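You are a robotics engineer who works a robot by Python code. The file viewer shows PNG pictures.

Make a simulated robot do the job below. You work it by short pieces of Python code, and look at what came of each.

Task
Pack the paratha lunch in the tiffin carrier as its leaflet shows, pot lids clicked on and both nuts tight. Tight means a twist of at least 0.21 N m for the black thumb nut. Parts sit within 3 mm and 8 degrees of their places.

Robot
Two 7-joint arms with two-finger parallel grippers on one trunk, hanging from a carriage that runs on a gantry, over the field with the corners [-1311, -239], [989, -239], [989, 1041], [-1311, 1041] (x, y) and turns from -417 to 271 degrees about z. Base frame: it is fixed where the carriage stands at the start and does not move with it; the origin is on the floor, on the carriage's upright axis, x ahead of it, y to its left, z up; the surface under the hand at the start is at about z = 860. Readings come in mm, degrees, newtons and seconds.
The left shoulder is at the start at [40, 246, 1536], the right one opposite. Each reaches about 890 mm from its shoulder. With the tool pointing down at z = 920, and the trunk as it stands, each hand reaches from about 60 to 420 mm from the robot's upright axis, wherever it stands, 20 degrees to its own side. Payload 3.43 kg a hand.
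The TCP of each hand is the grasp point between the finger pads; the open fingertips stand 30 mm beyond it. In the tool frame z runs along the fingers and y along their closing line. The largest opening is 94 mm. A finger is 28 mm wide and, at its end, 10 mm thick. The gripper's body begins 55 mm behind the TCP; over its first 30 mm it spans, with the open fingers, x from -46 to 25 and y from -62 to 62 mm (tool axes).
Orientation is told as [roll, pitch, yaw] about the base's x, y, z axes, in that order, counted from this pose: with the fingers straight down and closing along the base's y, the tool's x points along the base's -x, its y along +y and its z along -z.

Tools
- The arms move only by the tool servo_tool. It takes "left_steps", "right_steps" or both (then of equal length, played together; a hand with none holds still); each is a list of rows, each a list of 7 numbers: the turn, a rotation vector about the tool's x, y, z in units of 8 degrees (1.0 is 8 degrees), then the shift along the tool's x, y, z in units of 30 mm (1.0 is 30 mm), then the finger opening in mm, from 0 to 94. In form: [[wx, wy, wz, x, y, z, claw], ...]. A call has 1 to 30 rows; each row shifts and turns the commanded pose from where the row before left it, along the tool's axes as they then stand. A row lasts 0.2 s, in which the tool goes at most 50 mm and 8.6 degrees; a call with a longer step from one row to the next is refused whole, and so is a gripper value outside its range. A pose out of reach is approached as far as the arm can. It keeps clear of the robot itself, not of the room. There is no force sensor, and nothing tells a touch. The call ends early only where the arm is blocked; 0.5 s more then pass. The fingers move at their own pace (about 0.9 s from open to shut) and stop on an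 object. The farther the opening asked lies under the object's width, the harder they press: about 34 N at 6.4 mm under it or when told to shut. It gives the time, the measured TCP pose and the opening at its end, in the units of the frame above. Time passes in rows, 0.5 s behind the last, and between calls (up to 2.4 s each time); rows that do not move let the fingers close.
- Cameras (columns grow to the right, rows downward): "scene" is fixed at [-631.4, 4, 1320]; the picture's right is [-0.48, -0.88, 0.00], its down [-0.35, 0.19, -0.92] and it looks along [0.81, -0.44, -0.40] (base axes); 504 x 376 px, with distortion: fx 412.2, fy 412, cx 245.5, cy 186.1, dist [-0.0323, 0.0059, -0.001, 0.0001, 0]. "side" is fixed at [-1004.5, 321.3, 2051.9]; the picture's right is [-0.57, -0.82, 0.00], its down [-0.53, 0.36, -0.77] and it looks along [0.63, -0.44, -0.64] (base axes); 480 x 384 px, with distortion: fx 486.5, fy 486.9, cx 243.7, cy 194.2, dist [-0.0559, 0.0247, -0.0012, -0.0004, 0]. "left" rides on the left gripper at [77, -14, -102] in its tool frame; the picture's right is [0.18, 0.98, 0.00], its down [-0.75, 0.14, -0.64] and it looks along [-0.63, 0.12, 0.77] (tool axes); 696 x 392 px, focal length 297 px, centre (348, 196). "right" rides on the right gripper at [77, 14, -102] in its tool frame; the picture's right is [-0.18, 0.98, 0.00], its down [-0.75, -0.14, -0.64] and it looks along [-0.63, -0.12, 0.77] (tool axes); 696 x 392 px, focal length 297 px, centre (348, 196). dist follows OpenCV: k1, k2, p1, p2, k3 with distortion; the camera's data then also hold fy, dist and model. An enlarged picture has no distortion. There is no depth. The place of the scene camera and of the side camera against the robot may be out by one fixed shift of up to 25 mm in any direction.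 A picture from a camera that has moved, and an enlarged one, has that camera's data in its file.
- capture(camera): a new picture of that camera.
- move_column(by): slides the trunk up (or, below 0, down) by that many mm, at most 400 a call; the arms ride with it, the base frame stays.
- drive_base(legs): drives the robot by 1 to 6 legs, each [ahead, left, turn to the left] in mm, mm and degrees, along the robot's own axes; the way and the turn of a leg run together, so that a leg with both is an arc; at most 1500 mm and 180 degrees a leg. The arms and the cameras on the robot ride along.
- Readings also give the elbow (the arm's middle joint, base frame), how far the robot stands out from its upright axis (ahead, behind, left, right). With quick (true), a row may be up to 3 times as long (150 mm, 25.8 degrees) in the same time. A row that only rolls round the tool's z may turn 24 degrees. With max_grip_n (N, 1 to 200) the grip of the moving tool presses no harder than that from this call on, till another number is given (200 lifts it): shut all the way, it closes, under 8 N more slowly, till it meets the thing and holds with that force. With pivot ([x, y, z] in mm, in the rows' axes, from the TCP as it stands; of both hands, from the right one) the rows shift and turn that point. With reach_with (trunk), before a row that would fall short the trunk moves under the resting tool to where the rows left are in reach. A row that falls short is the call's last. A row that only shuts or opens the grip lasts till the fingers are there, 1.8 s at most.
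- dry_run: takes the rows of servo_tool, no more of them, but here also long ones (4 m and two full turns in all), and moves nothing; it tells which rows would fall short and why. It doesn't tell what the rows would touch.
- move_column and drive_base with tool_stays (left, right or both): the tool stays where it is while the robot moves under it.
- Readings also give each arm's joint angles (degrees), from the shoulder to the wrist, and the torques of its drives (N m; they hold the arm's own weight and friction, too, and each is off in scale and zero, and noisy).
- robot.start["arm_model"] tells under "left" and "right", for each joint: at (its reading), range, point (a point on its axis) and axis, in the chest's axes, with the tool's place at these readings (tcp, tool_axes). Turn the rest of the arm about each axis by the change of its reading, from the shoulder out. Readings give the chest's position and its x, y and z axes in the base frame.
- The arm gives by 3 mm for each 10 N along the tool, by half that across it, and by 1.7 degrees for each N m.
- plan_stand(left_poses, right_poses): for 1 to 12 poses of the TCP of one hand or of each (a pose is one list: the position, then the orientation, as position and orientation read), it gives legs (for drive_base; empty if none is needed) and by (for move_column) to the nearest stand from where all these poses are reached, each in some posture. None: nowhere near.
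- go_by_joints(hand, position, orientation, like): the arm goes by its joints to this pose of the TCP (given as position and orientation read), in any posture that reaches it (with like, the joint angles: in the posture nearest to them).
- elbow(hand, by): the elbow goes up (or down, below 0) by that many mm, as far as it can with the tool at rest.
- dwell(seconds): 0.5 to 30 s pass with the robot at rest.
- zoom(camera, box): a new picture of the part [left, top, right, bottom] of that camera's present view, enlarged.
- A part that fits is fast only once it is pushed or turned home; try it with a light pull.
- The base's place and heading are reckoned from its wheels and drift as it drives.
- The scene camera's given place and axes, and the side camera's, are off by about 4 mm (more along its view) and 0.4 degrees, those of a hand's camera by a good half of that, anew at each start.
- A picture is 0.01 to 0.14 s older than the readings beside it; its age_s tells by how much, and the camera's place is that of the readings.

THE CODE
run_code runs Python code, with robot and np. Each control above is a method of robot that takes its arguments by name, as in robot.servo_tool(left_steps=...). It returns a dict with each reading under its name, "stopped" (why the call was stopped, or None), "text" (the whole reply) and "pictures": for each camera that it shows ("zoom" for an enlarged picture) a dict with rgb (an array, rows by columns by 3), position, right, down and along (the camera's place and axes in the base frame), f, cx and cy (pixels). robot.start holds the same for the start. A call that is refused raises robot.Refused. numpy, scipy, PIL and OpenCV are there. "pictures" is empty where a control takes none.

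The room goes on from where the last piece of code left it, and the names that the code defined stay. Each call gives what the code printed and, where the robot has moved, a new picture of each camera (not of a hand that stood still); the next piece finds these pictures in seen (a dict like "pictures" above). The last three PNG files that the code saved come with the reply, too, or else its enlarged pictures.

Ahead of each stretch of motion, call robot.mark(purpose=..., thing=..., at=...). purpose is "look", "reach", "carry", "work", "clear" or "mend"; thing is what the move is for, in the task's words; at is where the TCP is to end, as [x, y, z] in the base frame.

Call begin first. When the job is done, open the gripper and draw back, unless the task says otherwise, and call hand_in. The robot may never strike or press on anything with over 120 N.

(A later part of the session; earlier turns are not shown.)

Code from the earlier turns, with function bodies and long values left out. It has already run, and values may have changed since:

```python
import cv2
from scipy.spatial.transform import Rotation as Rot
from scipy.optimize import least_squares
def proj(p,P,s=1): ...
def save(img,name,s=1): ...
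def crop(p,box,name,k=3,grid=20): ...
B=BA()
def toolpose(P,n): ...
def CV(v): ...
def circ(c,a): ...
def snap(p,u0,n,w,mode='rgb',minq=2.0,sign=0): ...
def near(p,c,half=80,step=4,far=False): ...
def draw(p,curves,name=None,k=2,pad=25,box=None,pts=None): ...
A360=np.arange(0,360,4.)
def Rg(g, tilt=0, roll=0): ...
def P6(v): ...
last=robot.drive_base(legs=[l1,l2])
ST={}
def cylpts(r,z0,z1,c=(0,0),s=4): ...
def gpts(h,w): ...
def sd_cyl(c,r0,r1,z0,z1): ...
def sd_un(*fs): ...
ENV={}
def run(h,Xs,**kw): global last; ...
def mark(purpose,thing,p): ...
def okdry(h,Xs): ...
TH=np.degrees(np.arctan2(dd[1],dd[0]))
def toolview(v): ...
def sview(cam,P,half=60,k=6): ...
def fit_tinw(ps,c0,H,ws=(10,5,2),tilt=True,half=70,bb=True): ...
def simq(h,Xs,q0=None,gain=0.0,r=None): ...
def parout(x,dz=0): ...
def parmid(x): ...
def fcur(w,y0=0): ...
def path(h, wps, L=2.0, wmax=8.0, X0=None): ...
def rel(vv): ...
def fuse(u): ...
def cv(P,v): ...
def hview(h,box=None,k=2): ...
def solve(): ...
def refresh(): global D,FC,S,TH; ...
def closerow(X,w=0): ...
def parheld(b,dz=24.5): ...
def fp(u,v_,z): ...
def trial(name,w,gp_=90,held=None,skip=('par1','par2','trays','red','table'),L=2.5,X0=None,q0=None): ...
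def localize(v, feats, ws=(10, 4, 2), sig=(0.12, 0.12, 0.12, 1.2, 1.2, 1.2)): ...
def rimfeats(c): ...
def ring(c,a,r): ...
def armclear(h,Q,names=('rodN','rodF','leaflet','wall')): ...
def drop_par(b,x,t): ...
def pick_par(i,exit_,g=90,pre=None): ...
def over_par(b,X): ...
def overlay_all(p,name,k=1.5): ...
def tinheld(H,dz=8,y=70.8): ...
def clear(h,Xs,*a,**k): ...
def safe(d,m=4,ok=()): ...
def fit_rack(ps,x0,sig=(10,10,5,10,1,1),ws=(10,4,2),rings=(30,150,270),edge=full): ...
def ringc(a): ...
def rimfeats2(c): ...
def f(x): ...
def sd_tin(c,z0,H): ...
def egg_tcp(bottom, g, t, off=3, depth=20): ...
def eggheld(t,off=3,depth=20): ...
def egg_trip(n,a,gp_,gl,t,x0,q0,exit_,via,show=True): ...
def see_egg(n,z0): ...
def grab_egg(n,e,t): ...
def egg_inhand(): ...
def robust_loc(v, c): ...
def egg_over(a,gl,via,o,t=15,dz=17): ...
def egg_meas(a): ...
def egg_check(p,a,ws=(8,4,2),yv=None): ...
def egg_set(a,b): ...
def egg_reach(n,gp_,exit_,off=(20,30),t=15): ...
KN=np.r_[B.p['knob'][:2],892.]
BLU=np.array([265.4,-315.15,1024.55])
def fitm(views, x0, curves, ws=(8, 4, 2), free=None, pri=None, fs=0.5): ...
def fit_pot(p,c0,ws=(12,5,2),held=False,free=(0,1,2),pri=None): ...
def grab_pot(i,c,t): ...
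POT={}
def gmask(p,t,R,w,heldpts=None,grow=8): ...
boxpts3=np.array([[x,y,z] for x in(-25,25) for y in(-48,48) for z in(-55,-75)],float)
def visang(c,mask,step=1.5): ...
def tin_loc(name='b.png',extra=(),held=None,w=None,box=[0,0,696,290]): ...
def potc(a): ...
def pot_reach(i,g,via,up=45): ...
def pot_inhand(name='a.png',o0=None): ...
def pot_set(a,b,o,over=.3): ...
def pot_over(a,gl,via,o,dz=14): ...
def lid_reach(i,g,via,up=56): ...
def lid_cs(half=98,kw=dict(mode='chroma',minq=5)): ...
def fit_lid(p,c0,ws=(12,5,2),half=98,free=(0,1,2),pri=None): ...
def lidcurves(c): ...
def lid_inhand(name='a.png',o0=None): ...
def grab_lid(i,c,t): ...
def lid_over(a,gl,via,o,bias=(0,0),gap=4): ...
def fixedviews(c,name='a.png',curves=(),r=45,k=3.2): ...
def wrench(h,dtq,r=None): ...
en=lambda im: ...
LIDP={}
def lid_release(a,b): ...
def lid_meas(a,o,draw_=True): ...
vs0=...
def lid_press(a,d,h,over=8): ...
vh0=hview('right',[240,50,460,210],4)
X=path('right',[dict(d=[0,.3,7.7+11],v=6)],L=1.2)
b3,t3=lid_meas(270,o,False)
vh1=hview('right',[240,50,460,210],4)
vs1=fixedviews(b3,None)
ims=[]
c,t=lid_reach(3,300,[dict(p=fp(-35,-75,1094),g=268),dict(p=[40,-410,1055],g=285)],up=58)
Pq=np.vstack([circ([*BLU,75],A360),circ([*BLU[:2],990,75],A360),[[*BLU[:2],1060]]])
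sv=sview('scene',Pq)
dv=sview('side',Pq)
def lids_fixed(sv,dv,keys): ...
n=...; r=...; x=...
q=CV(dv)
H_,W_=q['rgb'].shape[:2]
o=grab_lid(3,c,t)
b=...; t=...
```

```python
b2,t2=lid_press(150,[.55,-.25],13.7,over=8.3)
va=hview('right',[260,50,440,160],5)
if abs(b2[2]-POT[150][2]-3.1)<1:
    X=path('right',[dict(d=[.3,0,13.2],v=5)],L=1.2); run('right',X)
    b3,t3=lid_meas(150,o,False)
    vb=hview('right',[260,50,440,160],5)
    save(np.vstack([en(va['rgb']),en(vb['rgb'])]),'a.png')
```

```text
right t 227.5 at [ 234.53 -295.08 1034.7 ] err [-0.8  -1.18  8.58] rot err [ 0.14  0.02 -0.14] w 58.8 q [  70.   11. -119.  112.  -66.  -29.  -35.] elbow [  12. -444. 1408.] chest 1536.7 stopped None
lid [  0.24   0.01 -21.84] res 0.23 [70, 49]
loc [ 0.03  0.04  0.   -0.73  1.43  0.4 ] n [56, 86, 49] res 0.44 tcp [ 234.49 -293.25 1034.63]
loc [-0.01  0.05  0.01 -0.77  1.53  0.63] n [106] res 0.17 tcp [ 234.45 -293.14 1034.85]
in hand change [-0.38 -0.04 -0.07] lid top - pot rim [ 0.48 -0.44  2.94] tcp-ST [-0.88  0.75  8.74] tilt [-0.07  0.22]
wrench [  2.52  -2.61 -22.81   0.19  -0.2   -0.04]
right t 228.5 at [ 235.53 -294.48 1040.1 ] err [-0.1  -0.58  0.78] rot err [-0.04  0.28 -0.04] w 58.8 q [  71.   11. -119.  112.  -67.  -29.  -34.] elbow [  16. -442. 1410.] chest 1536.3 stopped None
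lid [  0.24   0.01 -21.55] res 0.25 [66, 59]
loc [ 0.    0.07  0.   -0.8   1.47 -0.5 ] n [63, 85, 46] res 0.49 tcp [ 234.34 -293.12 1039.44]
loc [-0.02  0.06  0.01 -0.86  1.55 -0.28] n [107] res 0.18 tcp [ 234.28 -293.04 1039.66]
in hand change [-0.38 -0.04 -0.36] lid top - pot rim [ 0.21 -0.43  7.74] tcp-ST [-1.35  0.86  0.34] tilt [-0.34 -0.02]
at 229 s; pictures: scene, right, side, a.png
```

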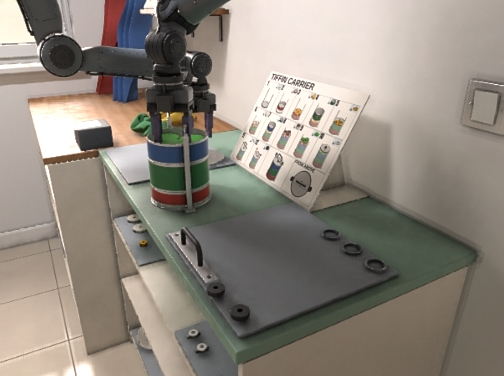

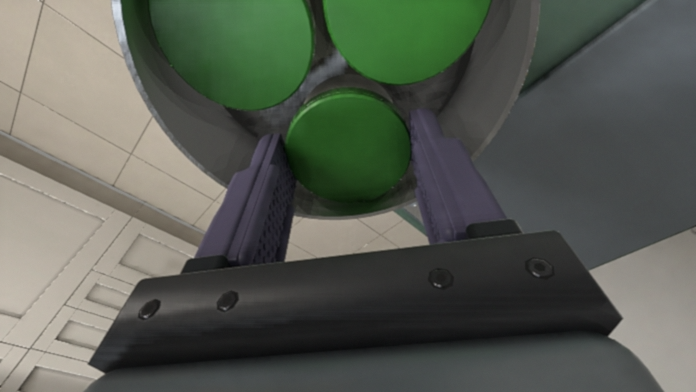

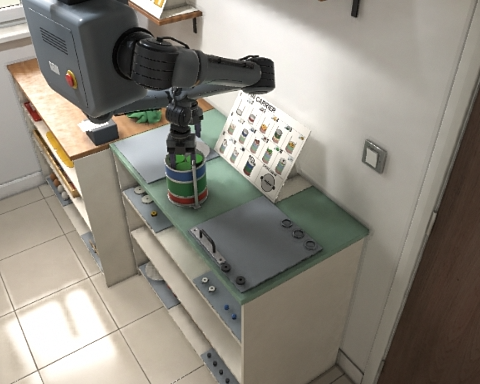

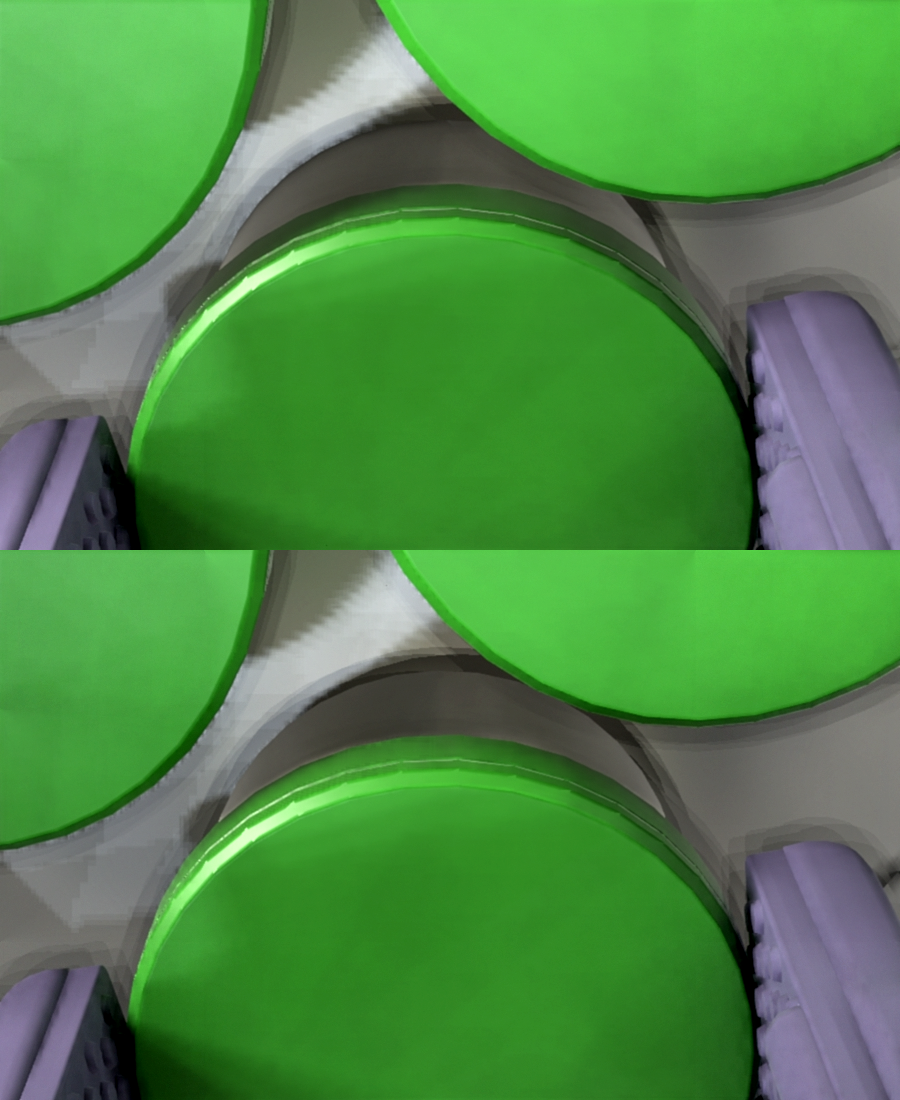

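```python
lid_release(150,b3)
print(B.p['hole1'],B.p['hole2'],B.p['nut1'],B.p['nut2'])
Ph=np.array([[85,-232,866],[-110,-232,866],[0,-232,920],[-225,-235,866],[-225,-255,882],[85,-210,866]]); sh=sview('scene',Ph); dh=sview('side',Ph)
for v_,n in((sh,'a.png'),(dh,'b.png')):
    q=CV(v_); H_,W_=q['rgb'].shape[:2]; draw(q,[circ([*B.p[k][:3],5],A360[::6]) for k in('hole1','hole2')],n,k=1.7 if n=='a.png' else 2.4,box=[0,0,W_,H_])
```

```text
right t 229.8 at [ 235.63 -293.78 1033.4 ] err [-0.21 -0.04 -0.88] rot err [-0.04  0.28 -0.04] w 65.9 q [  70.   11. -119.  112.  -66.  -30.  -34.] elbow [  16. -443. 1407.] chest 1536.4 stopped None
loc [ 0.    0.05  0.   -0.4   1.03  0.86] n [60, 85, 56] res 0.48 tcp [ 234.74 -292.79 1034.53]
loc [-0.03  0.04  0.   -0.42  1.1   1.11] n [108] res 0.18 tcp [ 234.72 -292.72 1034.77]
lid [  0.38   0.06 -21.47] res 0.27 [76, 45]
lid 150 off [-0.13  0.19  3.3 ]
[  68.88 -232.62  873.17] [ -95.28 -232.76  873.16] [-137.35 -225.9   881.32] [-206.33 -235.05  881.33]
at 230 s; pictures: scene, right, side, a.png, b.png
```

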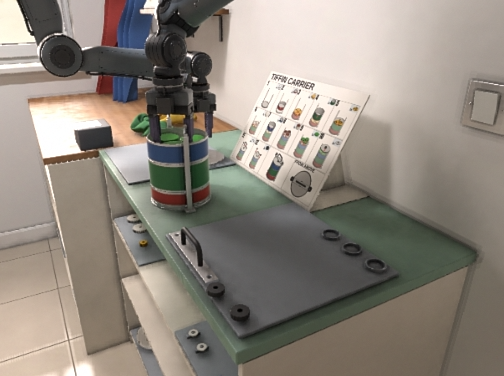

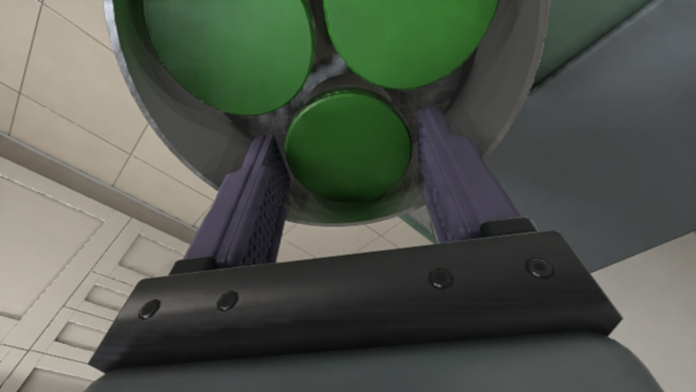

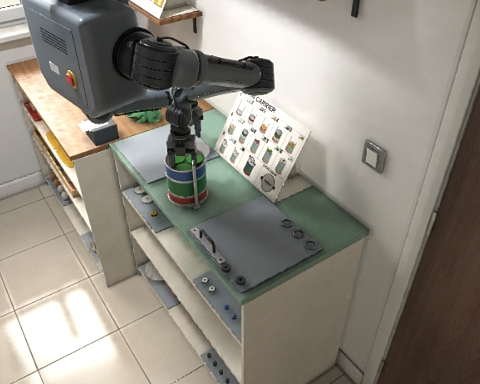

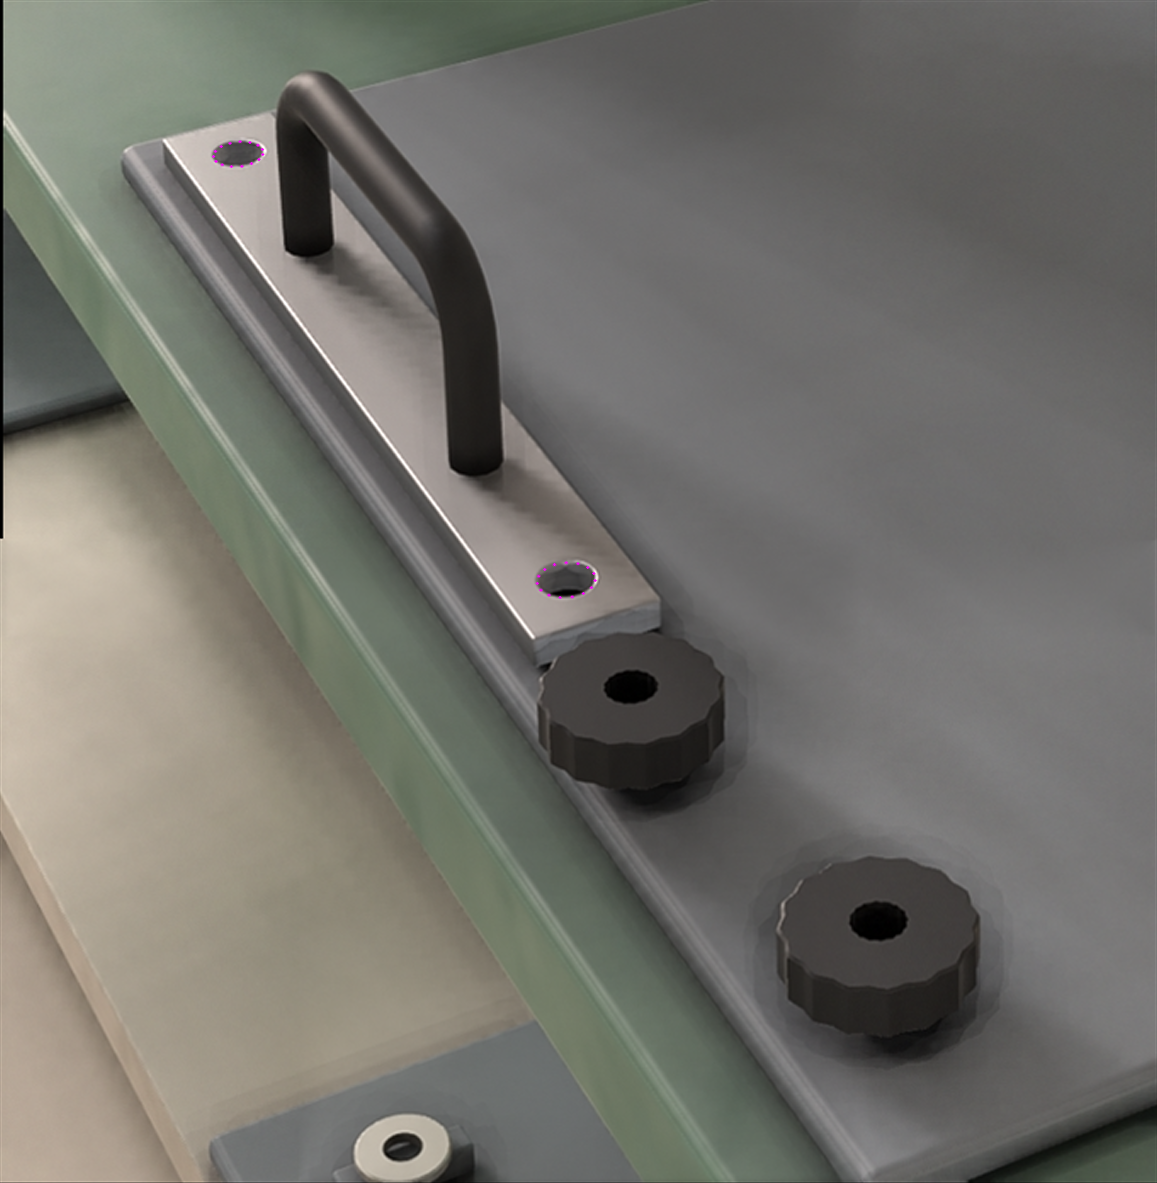

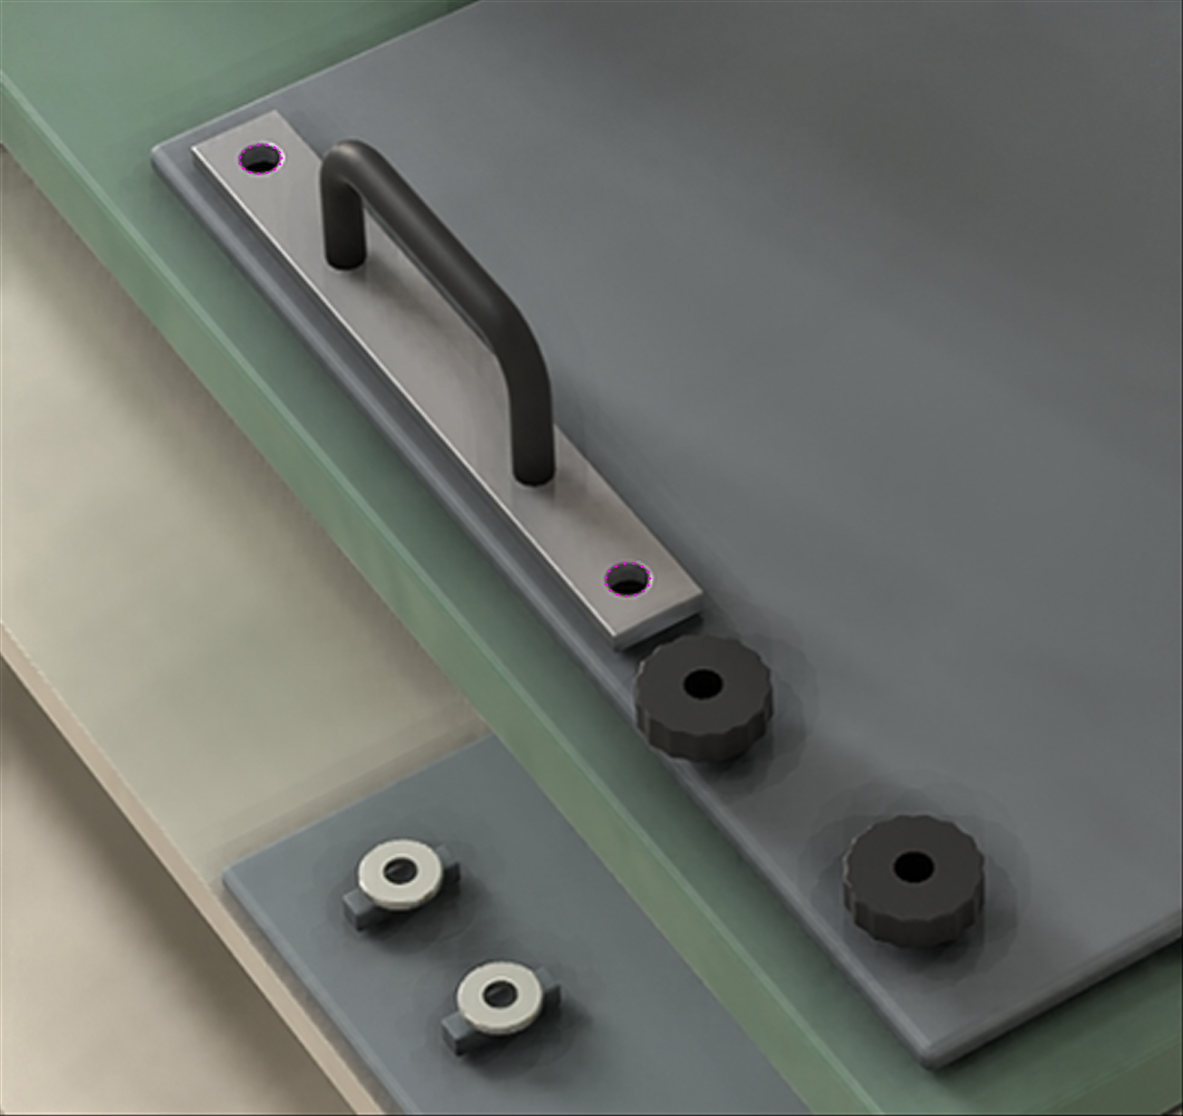

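```python
def hR(x): return Rot.from_euler('ZYX',[x[3],x[4],x[5]],degrees=True).as_matrix()
HG=dict(L=96.,W=12.,T=6.,S=82.,leg=42.,H=37.,r=5.,rb=12.,hr=5.)
def hfeat(p,x,G,use):
    # list of (points, outward offset points, snap options, name) in the world
    R=hR(x); cam=R.T@(p['position']-x[:3]); out=[]
    def line(a,b,n,N,kw,name): s=np.linspace(0,1,N)[:,None]; P=np.array(a)+s*(np.array(b)-a); out.append((P,P+.3*np.array(n),np.tile((np.array(b)-a)/np.linalg.norm(np.array(b)-a),(N,1)),kw,name))
    def tube(a,b,N,name):
        a=np.array(a,float); b=np.array(b,float); d=(b-a)/np.linalg.norm(b-a); v=cam-(a+b)/2; v-=d*(v@d); D=np.linalg.norm(v); v/=D; n=np.cross(d,v); k=G['r']/D
        for sg in(1,-1): m=sg*n*np.sqrt(1-k*k)+v*k; line(a+G['r']*m,b+G['r']*m,m,N,dict(sign=1,minq=3),name)
    L,W,T=G['L'],G['W'],G['T']; sy=np.sign(cam[1]); sx=np.sign(cam[0])
    for s in(1,-1):
        a=np.radians(np.arange(0,360,15.)); u=np.stack([np.cos(a),np.sin(a),0*a],1); out.append((u*G['hr']+[s*G['S'],0,0],u*(G['hr']+.3)+[s*G['S'],0,0],np.stack([-u[:,1],u[:,0],0*a],1),dict(sign=1,minq=3),'hole%+d'%s))
        tube([s*G['leg'],0,4],[s*G['leg'],0,G['H']-G['rb']-2],10,'leg%+d'%s)
        line([-L+2,s*W,0],[L-2,s*W,0],[0,s,0],60,dict(minq=3),'edge_near' if s==sy else 'edge_far')
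        line([s*L,-W+2,0],[s*L,W-2,0],[s,0,0],10,dict(minq=3),'end_near' if s==sx else 'end_far')
    line([-L+2,sy*W,-T],[L-2,sy*W,-T],[0,0,-1],60,dict(minq=3),'low'); line([sx*L,-W+2,-T],[sx*L,W-2,-T],[0,0,-1],10,dict(minq=3),'lowend')
    tube([-G['leg']+G['rb']+2,0,G['H']],[G['leg']-G['rb']-2,0,G['H']],24,'tube')
    return [(P@R.T+x[:3],Q@R.T+x[:3],D@R.T,kw,nm) for P,Q,D,kw,nm in out if use is None or any(nm.startswith(u) for u in use)]
def fit_handle(views,x0,ws=(6,3,2),gfree=(),use=None,pri=(9,9,9,3,1.5,1.5),masks=None):
    x=np.r_[x0,[HG[k] for k in gfree]].astype(float); xp=x.copy(); pri=np.r_[pri,[3]*len(gfree)]
    GG=lambda x:{**HG,**dict(zip(gfree,x[6:]))}
    for w in ws:
        ob=[]
        for iv,p in enumerate(views):
            for j,(P,Q,D,kw,nm) in enumerate(hfeat(p,x[:6],GG(x),use)):
                u0=proj(p,P); tt=proj(p,P+.3*D)-u0; tt/=np.linalg.norm(tt,axis=1)[:,None]; n=np.stack([tt[:,1],-tt[:,0]],1); n*=np.sign((n*(proj(p,Q)-u0)).sum(1))[:,None]
                for i in range(len(P)):
                    if masks is not None and masks[iv] is not None:
                        ui=u0[i].astype(int); m=masks[iv]
                        if not(0<=ui[0]<m.shape[1] and 0<=ui[1]<m.shape[0]) or m[ui[1],ui[0]]: continue
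                    uv=snap(p,u0[i:i+1],n[i:i+1],w,**kw)
                    if len(uv): ob.append((iv,j,i,*uv[0],*n[i]))
        ob=np.array(ob)
        def f(y):
            r=np.zeros(len(ob))
            for iv,p in enumerate(views):
                for j,(P,Q,D,kw,nm) in enumerate(hfeat(p,y[:6],GG(y),use)):
                    m=(ob[:,0]==iv)&(ob[:,1]==j)
                    if m.any(): r[m]=((proj(p,P[ob[m,2].astype(int)])-ob[m,3:5])*ob[m,5:7]).sum(1)
            return np.r_[r,(y-xp)/pri*.3]
        o_=least_squares(f,x,loss='cauchy',f_scale=.4,diff_step=None); x=o_.x
    r=f(x)[:len(ob)]; print('handle',np.round(x,2),'n',len(ob),'res',np.round(np.median(np.abs(r)),2),'inl',np.round((np.abs(r)<.6).mean(),2)); return x
def drawh(p,x,name,k=1.5,G=None,box=None,extra=()): return draw(p,[F[0] for F in hfeat(p,x[:6],G or HG,None)]+list(extra),name,k=k,box=box)
x0=np.r_[(B.p['hole1']+B.p['hole2'])/2,0,0,0]; gf=('L','W','T','S','leg','H','r','hr')
xh=fit_handle([CV(sh),CV(dh)],x0,ws=(10,5,3,2),gfree=gf,pri=(9,9,9,3,.01,.01)); G1={**HG,**dict(zip(gf,xh[6:]))}; print(G1)
drawh(CV(sh),xh,'a.png',2.2,G1); drawh(CV(dh),xh,'b.png',3,G1);
```

```text
handle [ -12.95 -232.72  873.14    0.08   -0.      0.56   99.54   11.93   -0.     82.08   42.03   38.82    4.84    4.98] n 619 res 0.02 inl 0.94
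{'L': np.float64(99.54098551258195), 'W': np.float64(11.929785621211886), 'T': np.float64(-0.0004905735890707151), 'S': np.float64(82.08393509618848), 'leg': np.float64(42.02506720301588), 'H': np.float64(38.81801384756523), 'r': np.float64(4.836063509365763), 'rb': 12.0, 'hr': np.float64(4.981321789407375)}
at 230 s; pictures: a.png, b.png
```

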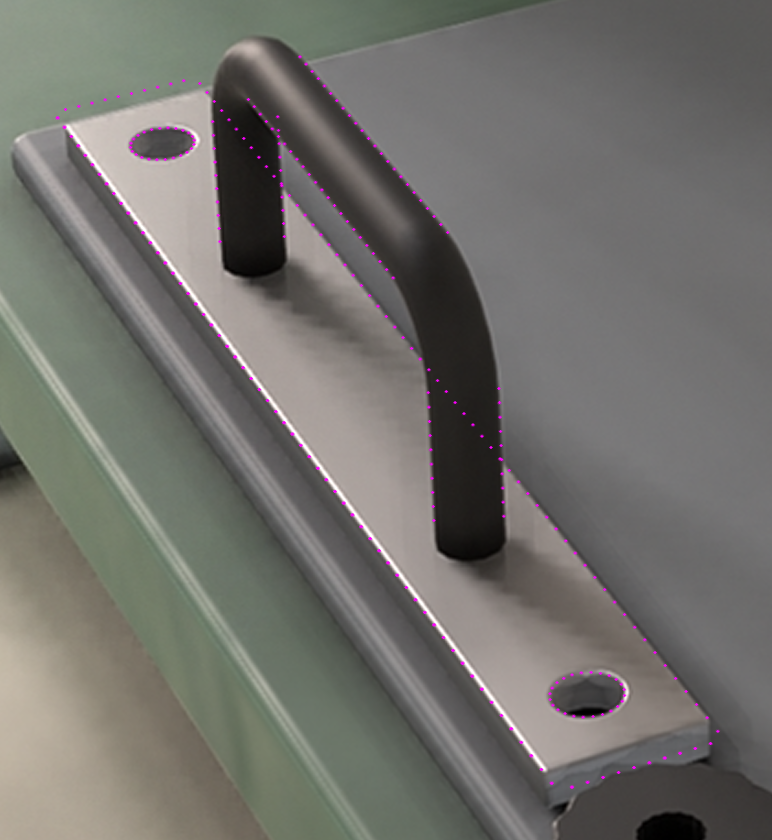

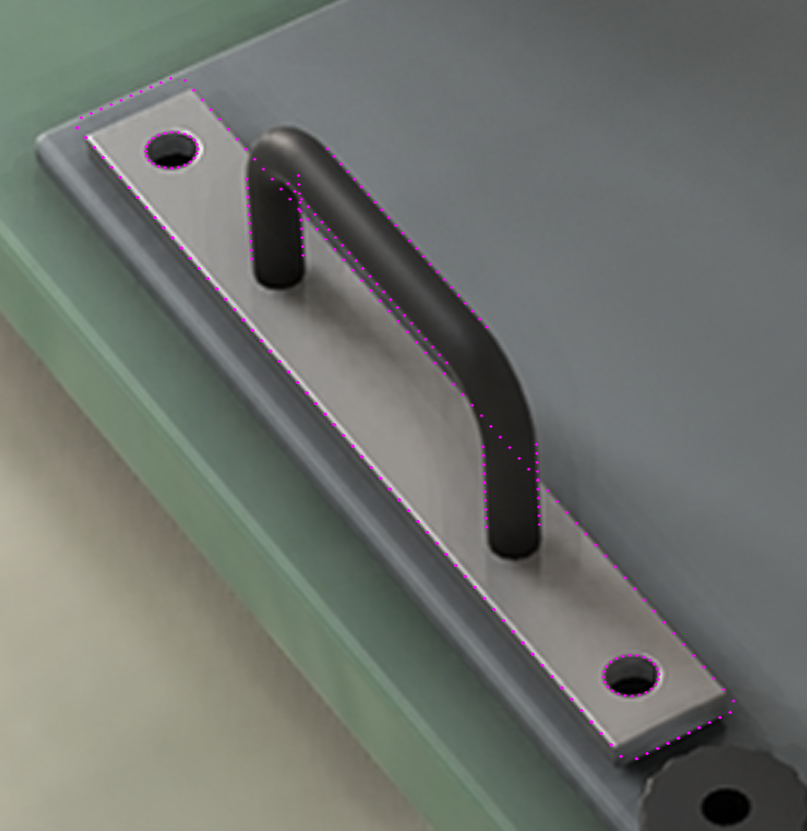

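```python
HG.update(L=94.3,W=12.,S=82.05,leg=42.,H=38.9,r=4.85,hr=5.)
USE=('hole','leg','edge','end','tube'); gf=('L','W','H')
xh=fit_handle([CV(sh),CV(dh)],np.r_[xh[:4],0,0],ws=(3,2),gfree=gf,use=USE); HG.update(dict(zip(gf,xh[6:]))); xh=xh[:6]
drawh(CV(sh),xh,'a.png',2.2)
HC=np.array([xh[0],xh[1],xh[2]+HG['H']]); print(HC)
def hpts():
    P=[np.array([[x,y,z] for x in np.arange(-94,95,4.) for y in(-12,-6,0,6,12) for z in(0,-6)])]
    return np.vstack(P)
def sd_handle(c,yaw):
    R=Rot.from_euler('z',yaw,degrees=True).as_matrix(); c=np.array(c[:3],float)
    def f(P):
        Q=(P-c)@R; q=np.abs(Q-[0,0,-3])-[94.3,12,3]; d1=np.linalg.norm(np.maximum(q,0),axis=1)+np.minimum(q.max(1),0)
        a=np.stack([np.abs(Q[:,0])-30,Q[:,2]-26.9],1); ring=np.linalg.norm(np.maximum(a,0),axis=1)+np.minimum(a.max(1),0)-12
        d2=np.hypot(np.hypot(ring,Q[:,1]),np.maximum(-Q[:,2],0))-5; return np.minimum(d1,d2)
    return f
ENV['handle']=sd_handle(xh,xh[3])
w=[dict(d=[0,0,60],v=20),dict(p=fp(-55,75,1100),g=335),dict(p=[80,-225,1060],g=352),dict(p=HC+[15,0,90],g=360),dict(p=HC+[0,0,55],v=25)]
X=path('right',w,L=2.5); X[7:,6]=34
d=clear('right',X,thr=25,sub=2); Q,e_=simq('right',X); armclear('right',Q); print(e_.max().round(1),np.round(Q.min(0)),np.round(Q.max(0)),okdry('right',X))
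w2=[dict(d=[0,0,60],v=20),dict(p=fp(-20,0,1115),g=330),dict(p=fp(-120,25,1120),g=342),dict(p=HC+[15,0,90],g=360),dict(p=HC+[0,0,55],v=25)]
X2=path('right',w2,L=2.5); X2[7:,6]=34
d=clear('right',X2,thr=25,sub=2); Q2,e_=simq('right',X2); armclear('right',Q2); print(e_.max().round(1),np.round(Q2.min(0)),np.round(Q2.max(0)),okdry('right',X2))
```

```text
handle [ -13.42 -232.51  873.58    0.07    0.02    0.67   94.79   11.93   38.62] n 501 res 0.03 inl 0.96
[ -13.42 -232.51  912.2 ]
rows 14 clear: tip-pot@150 3.0@1039, tip-blue 3.1@1037, tip-rodN 6.0@1090, fin-blue 12.1@1037, tip-pot@270 12.4@1037, tip-pot@30 13.0@1037, fin-rodN 13.5@1039, body-rodN 21.6@1037, fin-pot@150 23.8@1037, tip-handle 25.0@967
forearm {} q end [  54.   60. -129.  122.  -26.  -47. -131.] elbow [-252. -318. 1407.]
0.7 [  54.    9. -131.  112.  -72.  -51. -131.] [  77.   60. -116.  135.  -26.  -26.  -26.] True
rows 15 clear: tip-pot@150 3.0@1039, tip-blue 3.1@1037, fin-blue 12.0@1037, tip-pot@270 12.4@1037, tip-pot@30 13.0@1037, tip-rodN 13.5@1039, fin-rodN 13.5@1039, body-rodN 21.5@1037, fin-pot@150 23.7@1037, tip-handle 25.0@967
forearm {} q end [  53.   60. -128.  122.  -27.  -47. -131.] elbow [-253. -317. 1406.]
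0.7 [  53.   11. -130.  112.  -72.  -49. -131.] [  81.   60. -115.  136.  -27.  -23.  -29.] True
at 230 s; pictures: scene, side, a.png
```

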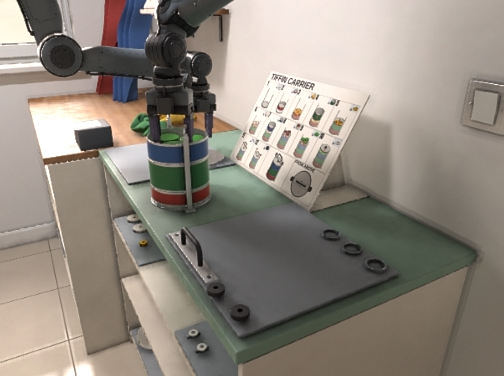

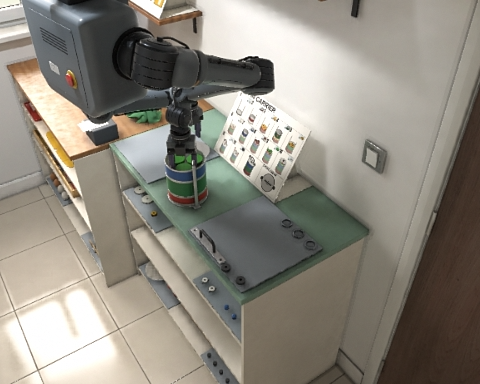

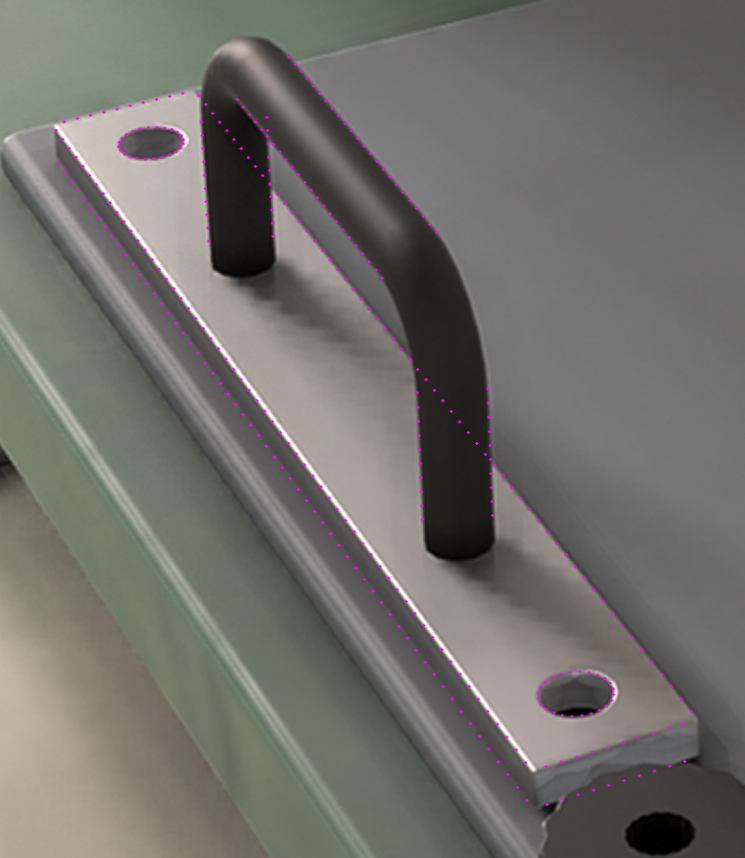

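```python
mark('reach','handle bar',HC+[0,0,14]); run('right',X2)
Pq=np.vstack([circ([*BLU,75],A360),circ([*BLU[:2],990,75],A360),[[*BLU[:2],1060]]]); sv=sview('scene',Pq); dv=sview('side',Pq)
lids_fixed(sv,dv,(30,150,270)); xb=fit_tinw([CV(sv),CV(dv)],BLU,54.3,ws=(4,3,2))
q=CV(dv); H_,W_=q['rgb'].shape[:2]; draw(q,[circ([*potc(k)[:2],1013,29.2],A360) for k in LIDP],'c.png',k=2,box=[0,0,W_,H_])
vL=hview('left',[200,0,500,220],3); p=CV(vL); tL,RL=toolpose(B.p,vL['pose']); print(tL-ST['left'][:3])
H_,W_=p['rgb'].shape[:2]; draw(p,[circ([*KN,15],A360),circ([*KN[:2],876,72.5],A360)],'a.png',k=1.2,box=[0,0,W_,H_])
Pc=np.vstack([circ([*KN[:2],866,80],A360),KN[None]]); sc=sview('scene',Pc); dc=sview('side',Pc); q=CV(dc); H_,W_=q['rgb'].shape[:2]; draw(q,[circ([*KN,15],A360[::3]),circ([*KN[:2],876,72.5],A360)],'b.png',k=2,box=[0,0,W_,H_]);
```

```text
right t 233.3 at [ -14.06 -231.83  967.  ] err [-0.64  0.68 -0.2 ] rot err [-0.1   0.   -0.11] w 33.9 q [  49.   61. -124.  122.  -28.  -48. -133.] elbow [-260. -307. 1402.] chest 1538.3 stopped None
lid 30 off [ 1.34 -0.48  2.68] 0.25 [23, 13, 51, 26]
lid 150 off [ 1.45 -0.23  2.11] 0.27 [18, 9, 51, 24]
lid 270 off [ 1.41 -0.83  2.09] 0.32 [15, 0, 51, 17]
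tin [ 265.35 -315.31 1024.72    0.05    0.1 ] n [50, 20, 27, 51, 42, 47] res 0.08
[-1.16 -0.03 -0.45]
at 233 s; pictures: scene, right, side, c.png, a.png, b.png
```

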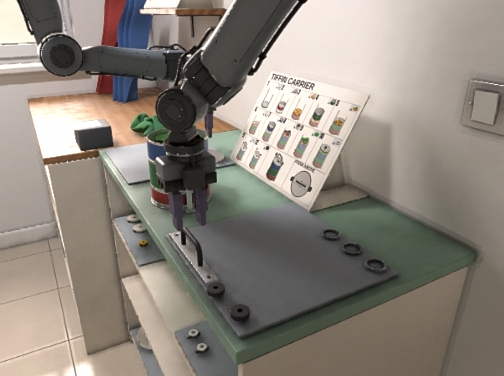

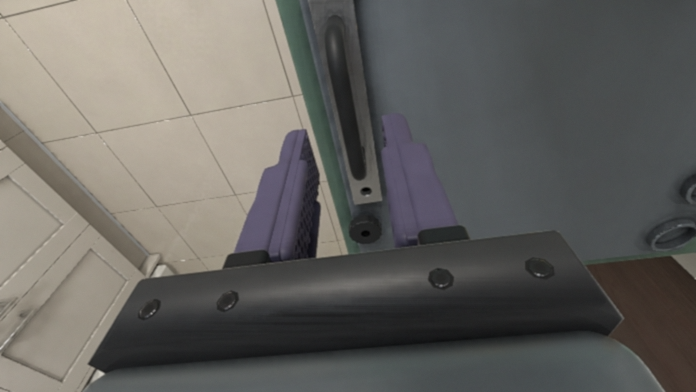

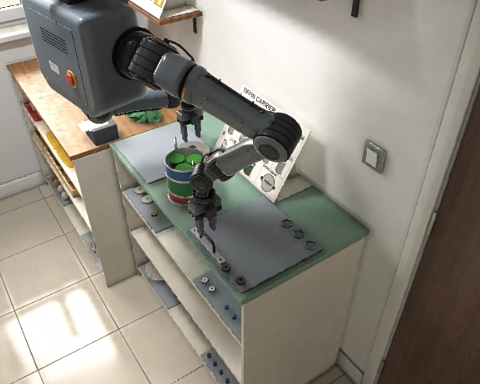

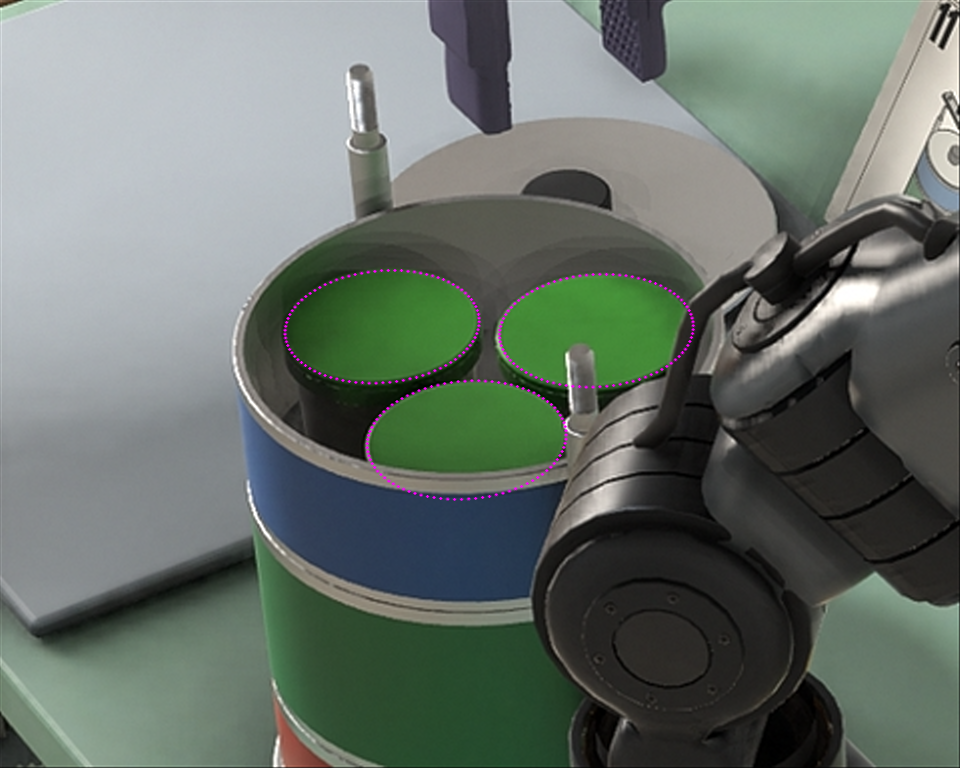

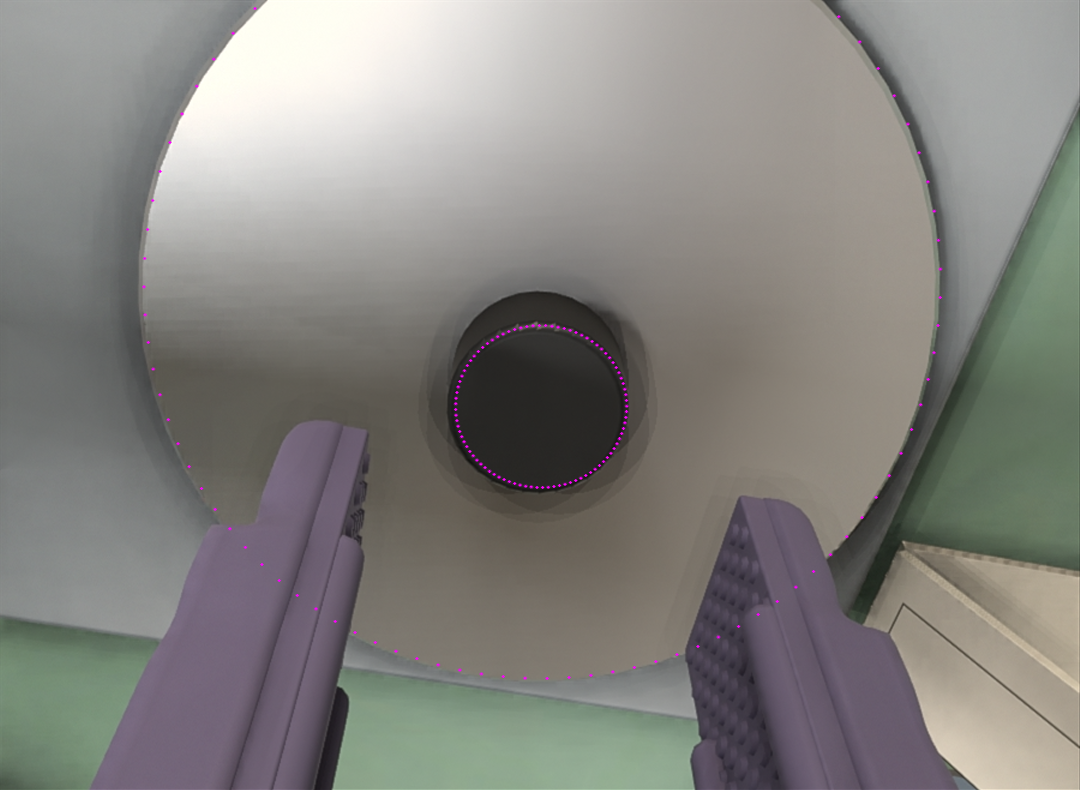

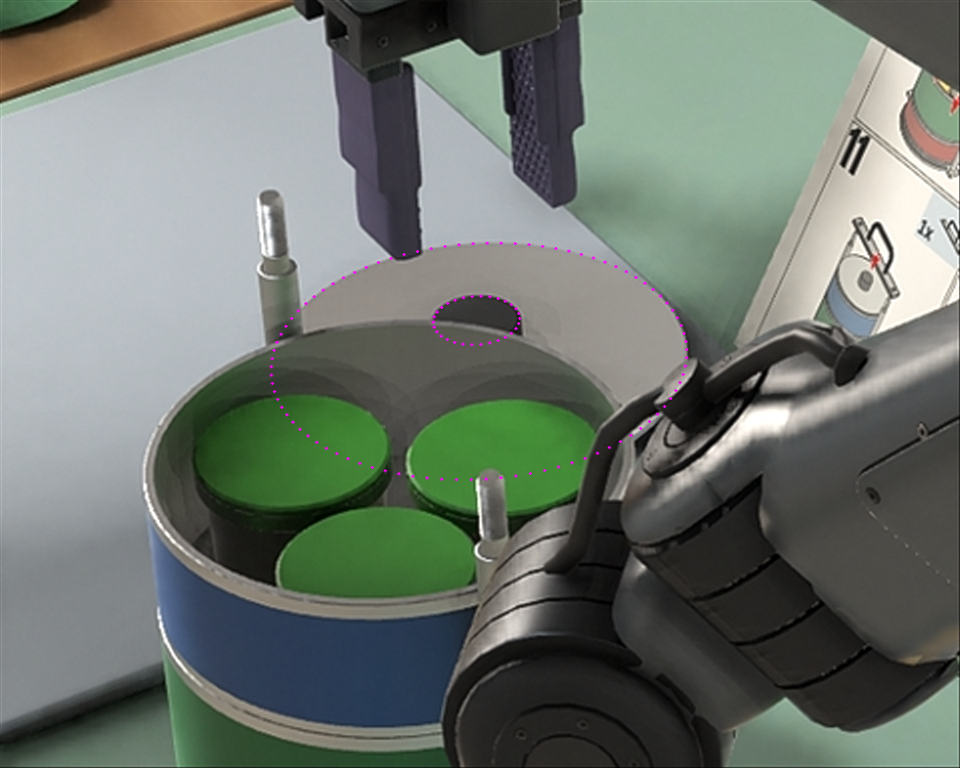

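```python
def gmask(p,t,R,w,heldpts=None,grow=8):
    H_,W_=p['rgb'].shape[:2]; m=np.zeros((H_,W_),np.uint8); G=gpts('right',w)
    parts=[G['tip'][G['tip'][:,1]>0],G['tip'][G['tip'][:,1]<0],G['fin'][G['fin'][:,1]>0],G['fin'][G['fin'][:,1]<0],boxpts3]+([] if heldpts is None else [heldpts])
    for P_ in parts:
        uv=proj(p,P_@R.T+t); cv2.fillConvexPoly(m,cv2.convexHull(uv.astype(np.float32)).astype(np.int32),255)
    return cv2.dilate(m,np.ones((2*grow+1,2*grow+1),np.uint8))>0
m=gmask(p,tL,RL,50)
cs=[(lambda x:[x[0],x[1],x[2]-.8,x[3]],lambda p,c:near(p,c,95,3,far=True),dict(sign=1,minq=4),1),(lambda x:[x[0],x[1],x[2]-x[4],x[3]],lambda p,c:near(p,c,60,3),dict(sign=1,minq=4),1),(lambda x:[x[0],x[1],x[2]-x[4]-.8,73.],visang(None,m),dict(sign=-1,minq=3),1)]
xk,r,n,ob=fitm([p],[*KN,15.8,16],cs,ws=(8,4,2)); print(xk,r,n,xk[:3]-tL)
H_,W_=p['rgb'].shape[:2]; draw(p,[circ(c_[0](xk),A360) for c_ in cs],'a.png',k=1.2,box=[0,0,W_,H_]);
```

```text
[ 487.65 -462.17  892.29   15.89   15.56] 0.21 [64, 41, 117] [  0.66   0.54 -74.26]
at 233 s; pictures: a.png
```

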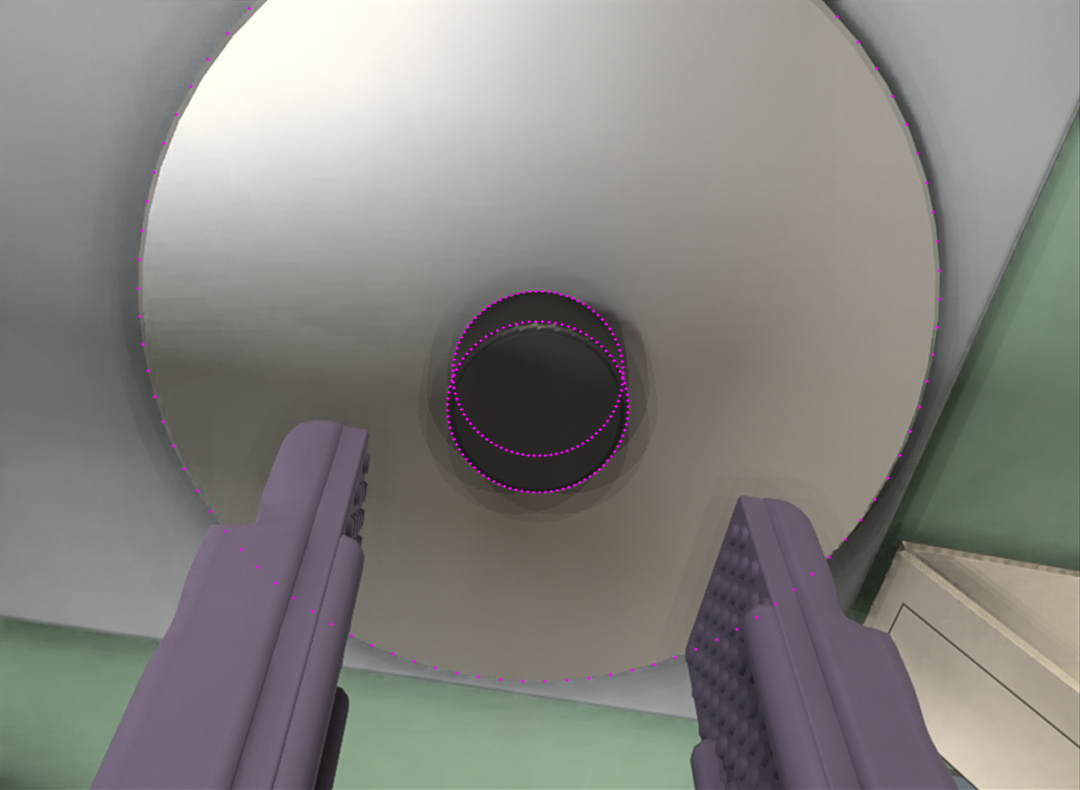

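```python
x=ST['left']; gp=x[:3]+(xk[:3]-tL)+[0,0,17]
X=path('left',[dict(p=gp,v=18)],L=2); mark('reach','cover',gp); run('left',closerow(X),max_grip_n=200); del ENV['cover']
def cover_inhand(name='a.png'):
    v=hview('left',[120,0,580,260],2); q=toolview(v); m=gmask(q,np.zeros(3),np.diag([1.,-1,-1]),32)
    cs=[(lambda x:[x[0],x[1],x[2]-15.56,15.89],lambda p,c:near(p,c,55,3),dict(sign=1,minq=4),1),(lambda x:[x[0],x[1],x[2]-.8,15.89],lambda p,c:near(p,c,45,3,far=True),dict(sign=1,minq=4),1),(lambda x:[x[0],x[1],x[2]-16.36,73.],visang(None,m),dict(minq=3),1)]
    o,r,n,ob=fitm([q],[0,0,-17.],cs,ws=(6,3,2)); print('cover in hand',o,r,n); H_,W_=q['rgb'].shape[:2]
    if name: draw(q,[circ(c_[0](o),A360) for c_ in cs],name,k=1.2,box=[0,0,W_,H_])
    return o*[1,-1,-1]
oc=cover_inhand(None)
COVH=np.vstack([cylpts(73,32.6,37.5,s=3),cylpts(69,37.5,42.6,s=3)])
w=[dict(d=[0,0,45],v=22),dict(p=fp(150,-135,1045)),dict(p=fp(50,-135,1082),g=TH),dict(p=fp(3,-85,1079),v=30),dict(p=fp(0,-30,1077),v=18)]
X=path('left',w,L=2.5)
d=clear('left',X,COVH,thr=25,sub=3,skip=('table','trays'),wfix=32); Q,e_=simq('left',X); armclear('left',Q)
if abs(last['left_width']-31.5)<2.5 and safe(d,5) and okdry('left',X):
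    mark('carry','cover',fp(0,0,1062)); run('left',X); oc=cover_inhand()
    dv=sview('side',Pq); sv=sview('scene',Pq)
    x=ST['left']; cc=x[:3]+Rg(*x[3:6])@oc
    q=CV(dv); H_,W_=q['rgb'].shape[:2]; draw(q,[circ([*cc[:2],cc[2]-16.36,73],A360),circ([*BLU,73],A360)],'b.png',k=2,box=[0,0,W_,H_])
```

```text
left t 235.7 at [ 488.2  -463.53  909.6 ] err [-0.61 -1.39 -0.14] rot err [ 0.3  -0.   -0.11] w 31.1 q [  7.  -3.  -9.  71.   7. -78. -98.] elbow [ 475. -117. 1206.] chest 1535.0 stopped None
cover in hand [ -0.09  -0.12 -17.35] 0.3 [37, 31, 104]
rows 16 clear: held-rodF 8.1@1077, held-rodN 8.1@1077, held-blue 8.2@1074, held-leaflet 18.8@911, held-pot@30 21.4@1077, held-pot@150 21.4@1077, held-pot@270 22.3@1077, tip-blue 22.9@1077
forearm {} q end [   2.    4.  -51.  108.   13. -107.  -67.] elbow [ 486.  -71. 1196.]
left t 239.2 at [ 261.22 -345.08 1078.4 ] err [-1.07 -0.08  1.4 ] rot err [ 0.    0.   -0.04] w 31.1 q [   2.    4.  -52.  108.   14. -106.  -68.] elbow [ 489.  -75. 1196.] chest 1535.1 stopped None
cover in hand [ -0.09  -0.16 -17.31] 0.26 [17, 31, 140]
at 239 s; pictures: scene, left, side, a.png, b.png
```

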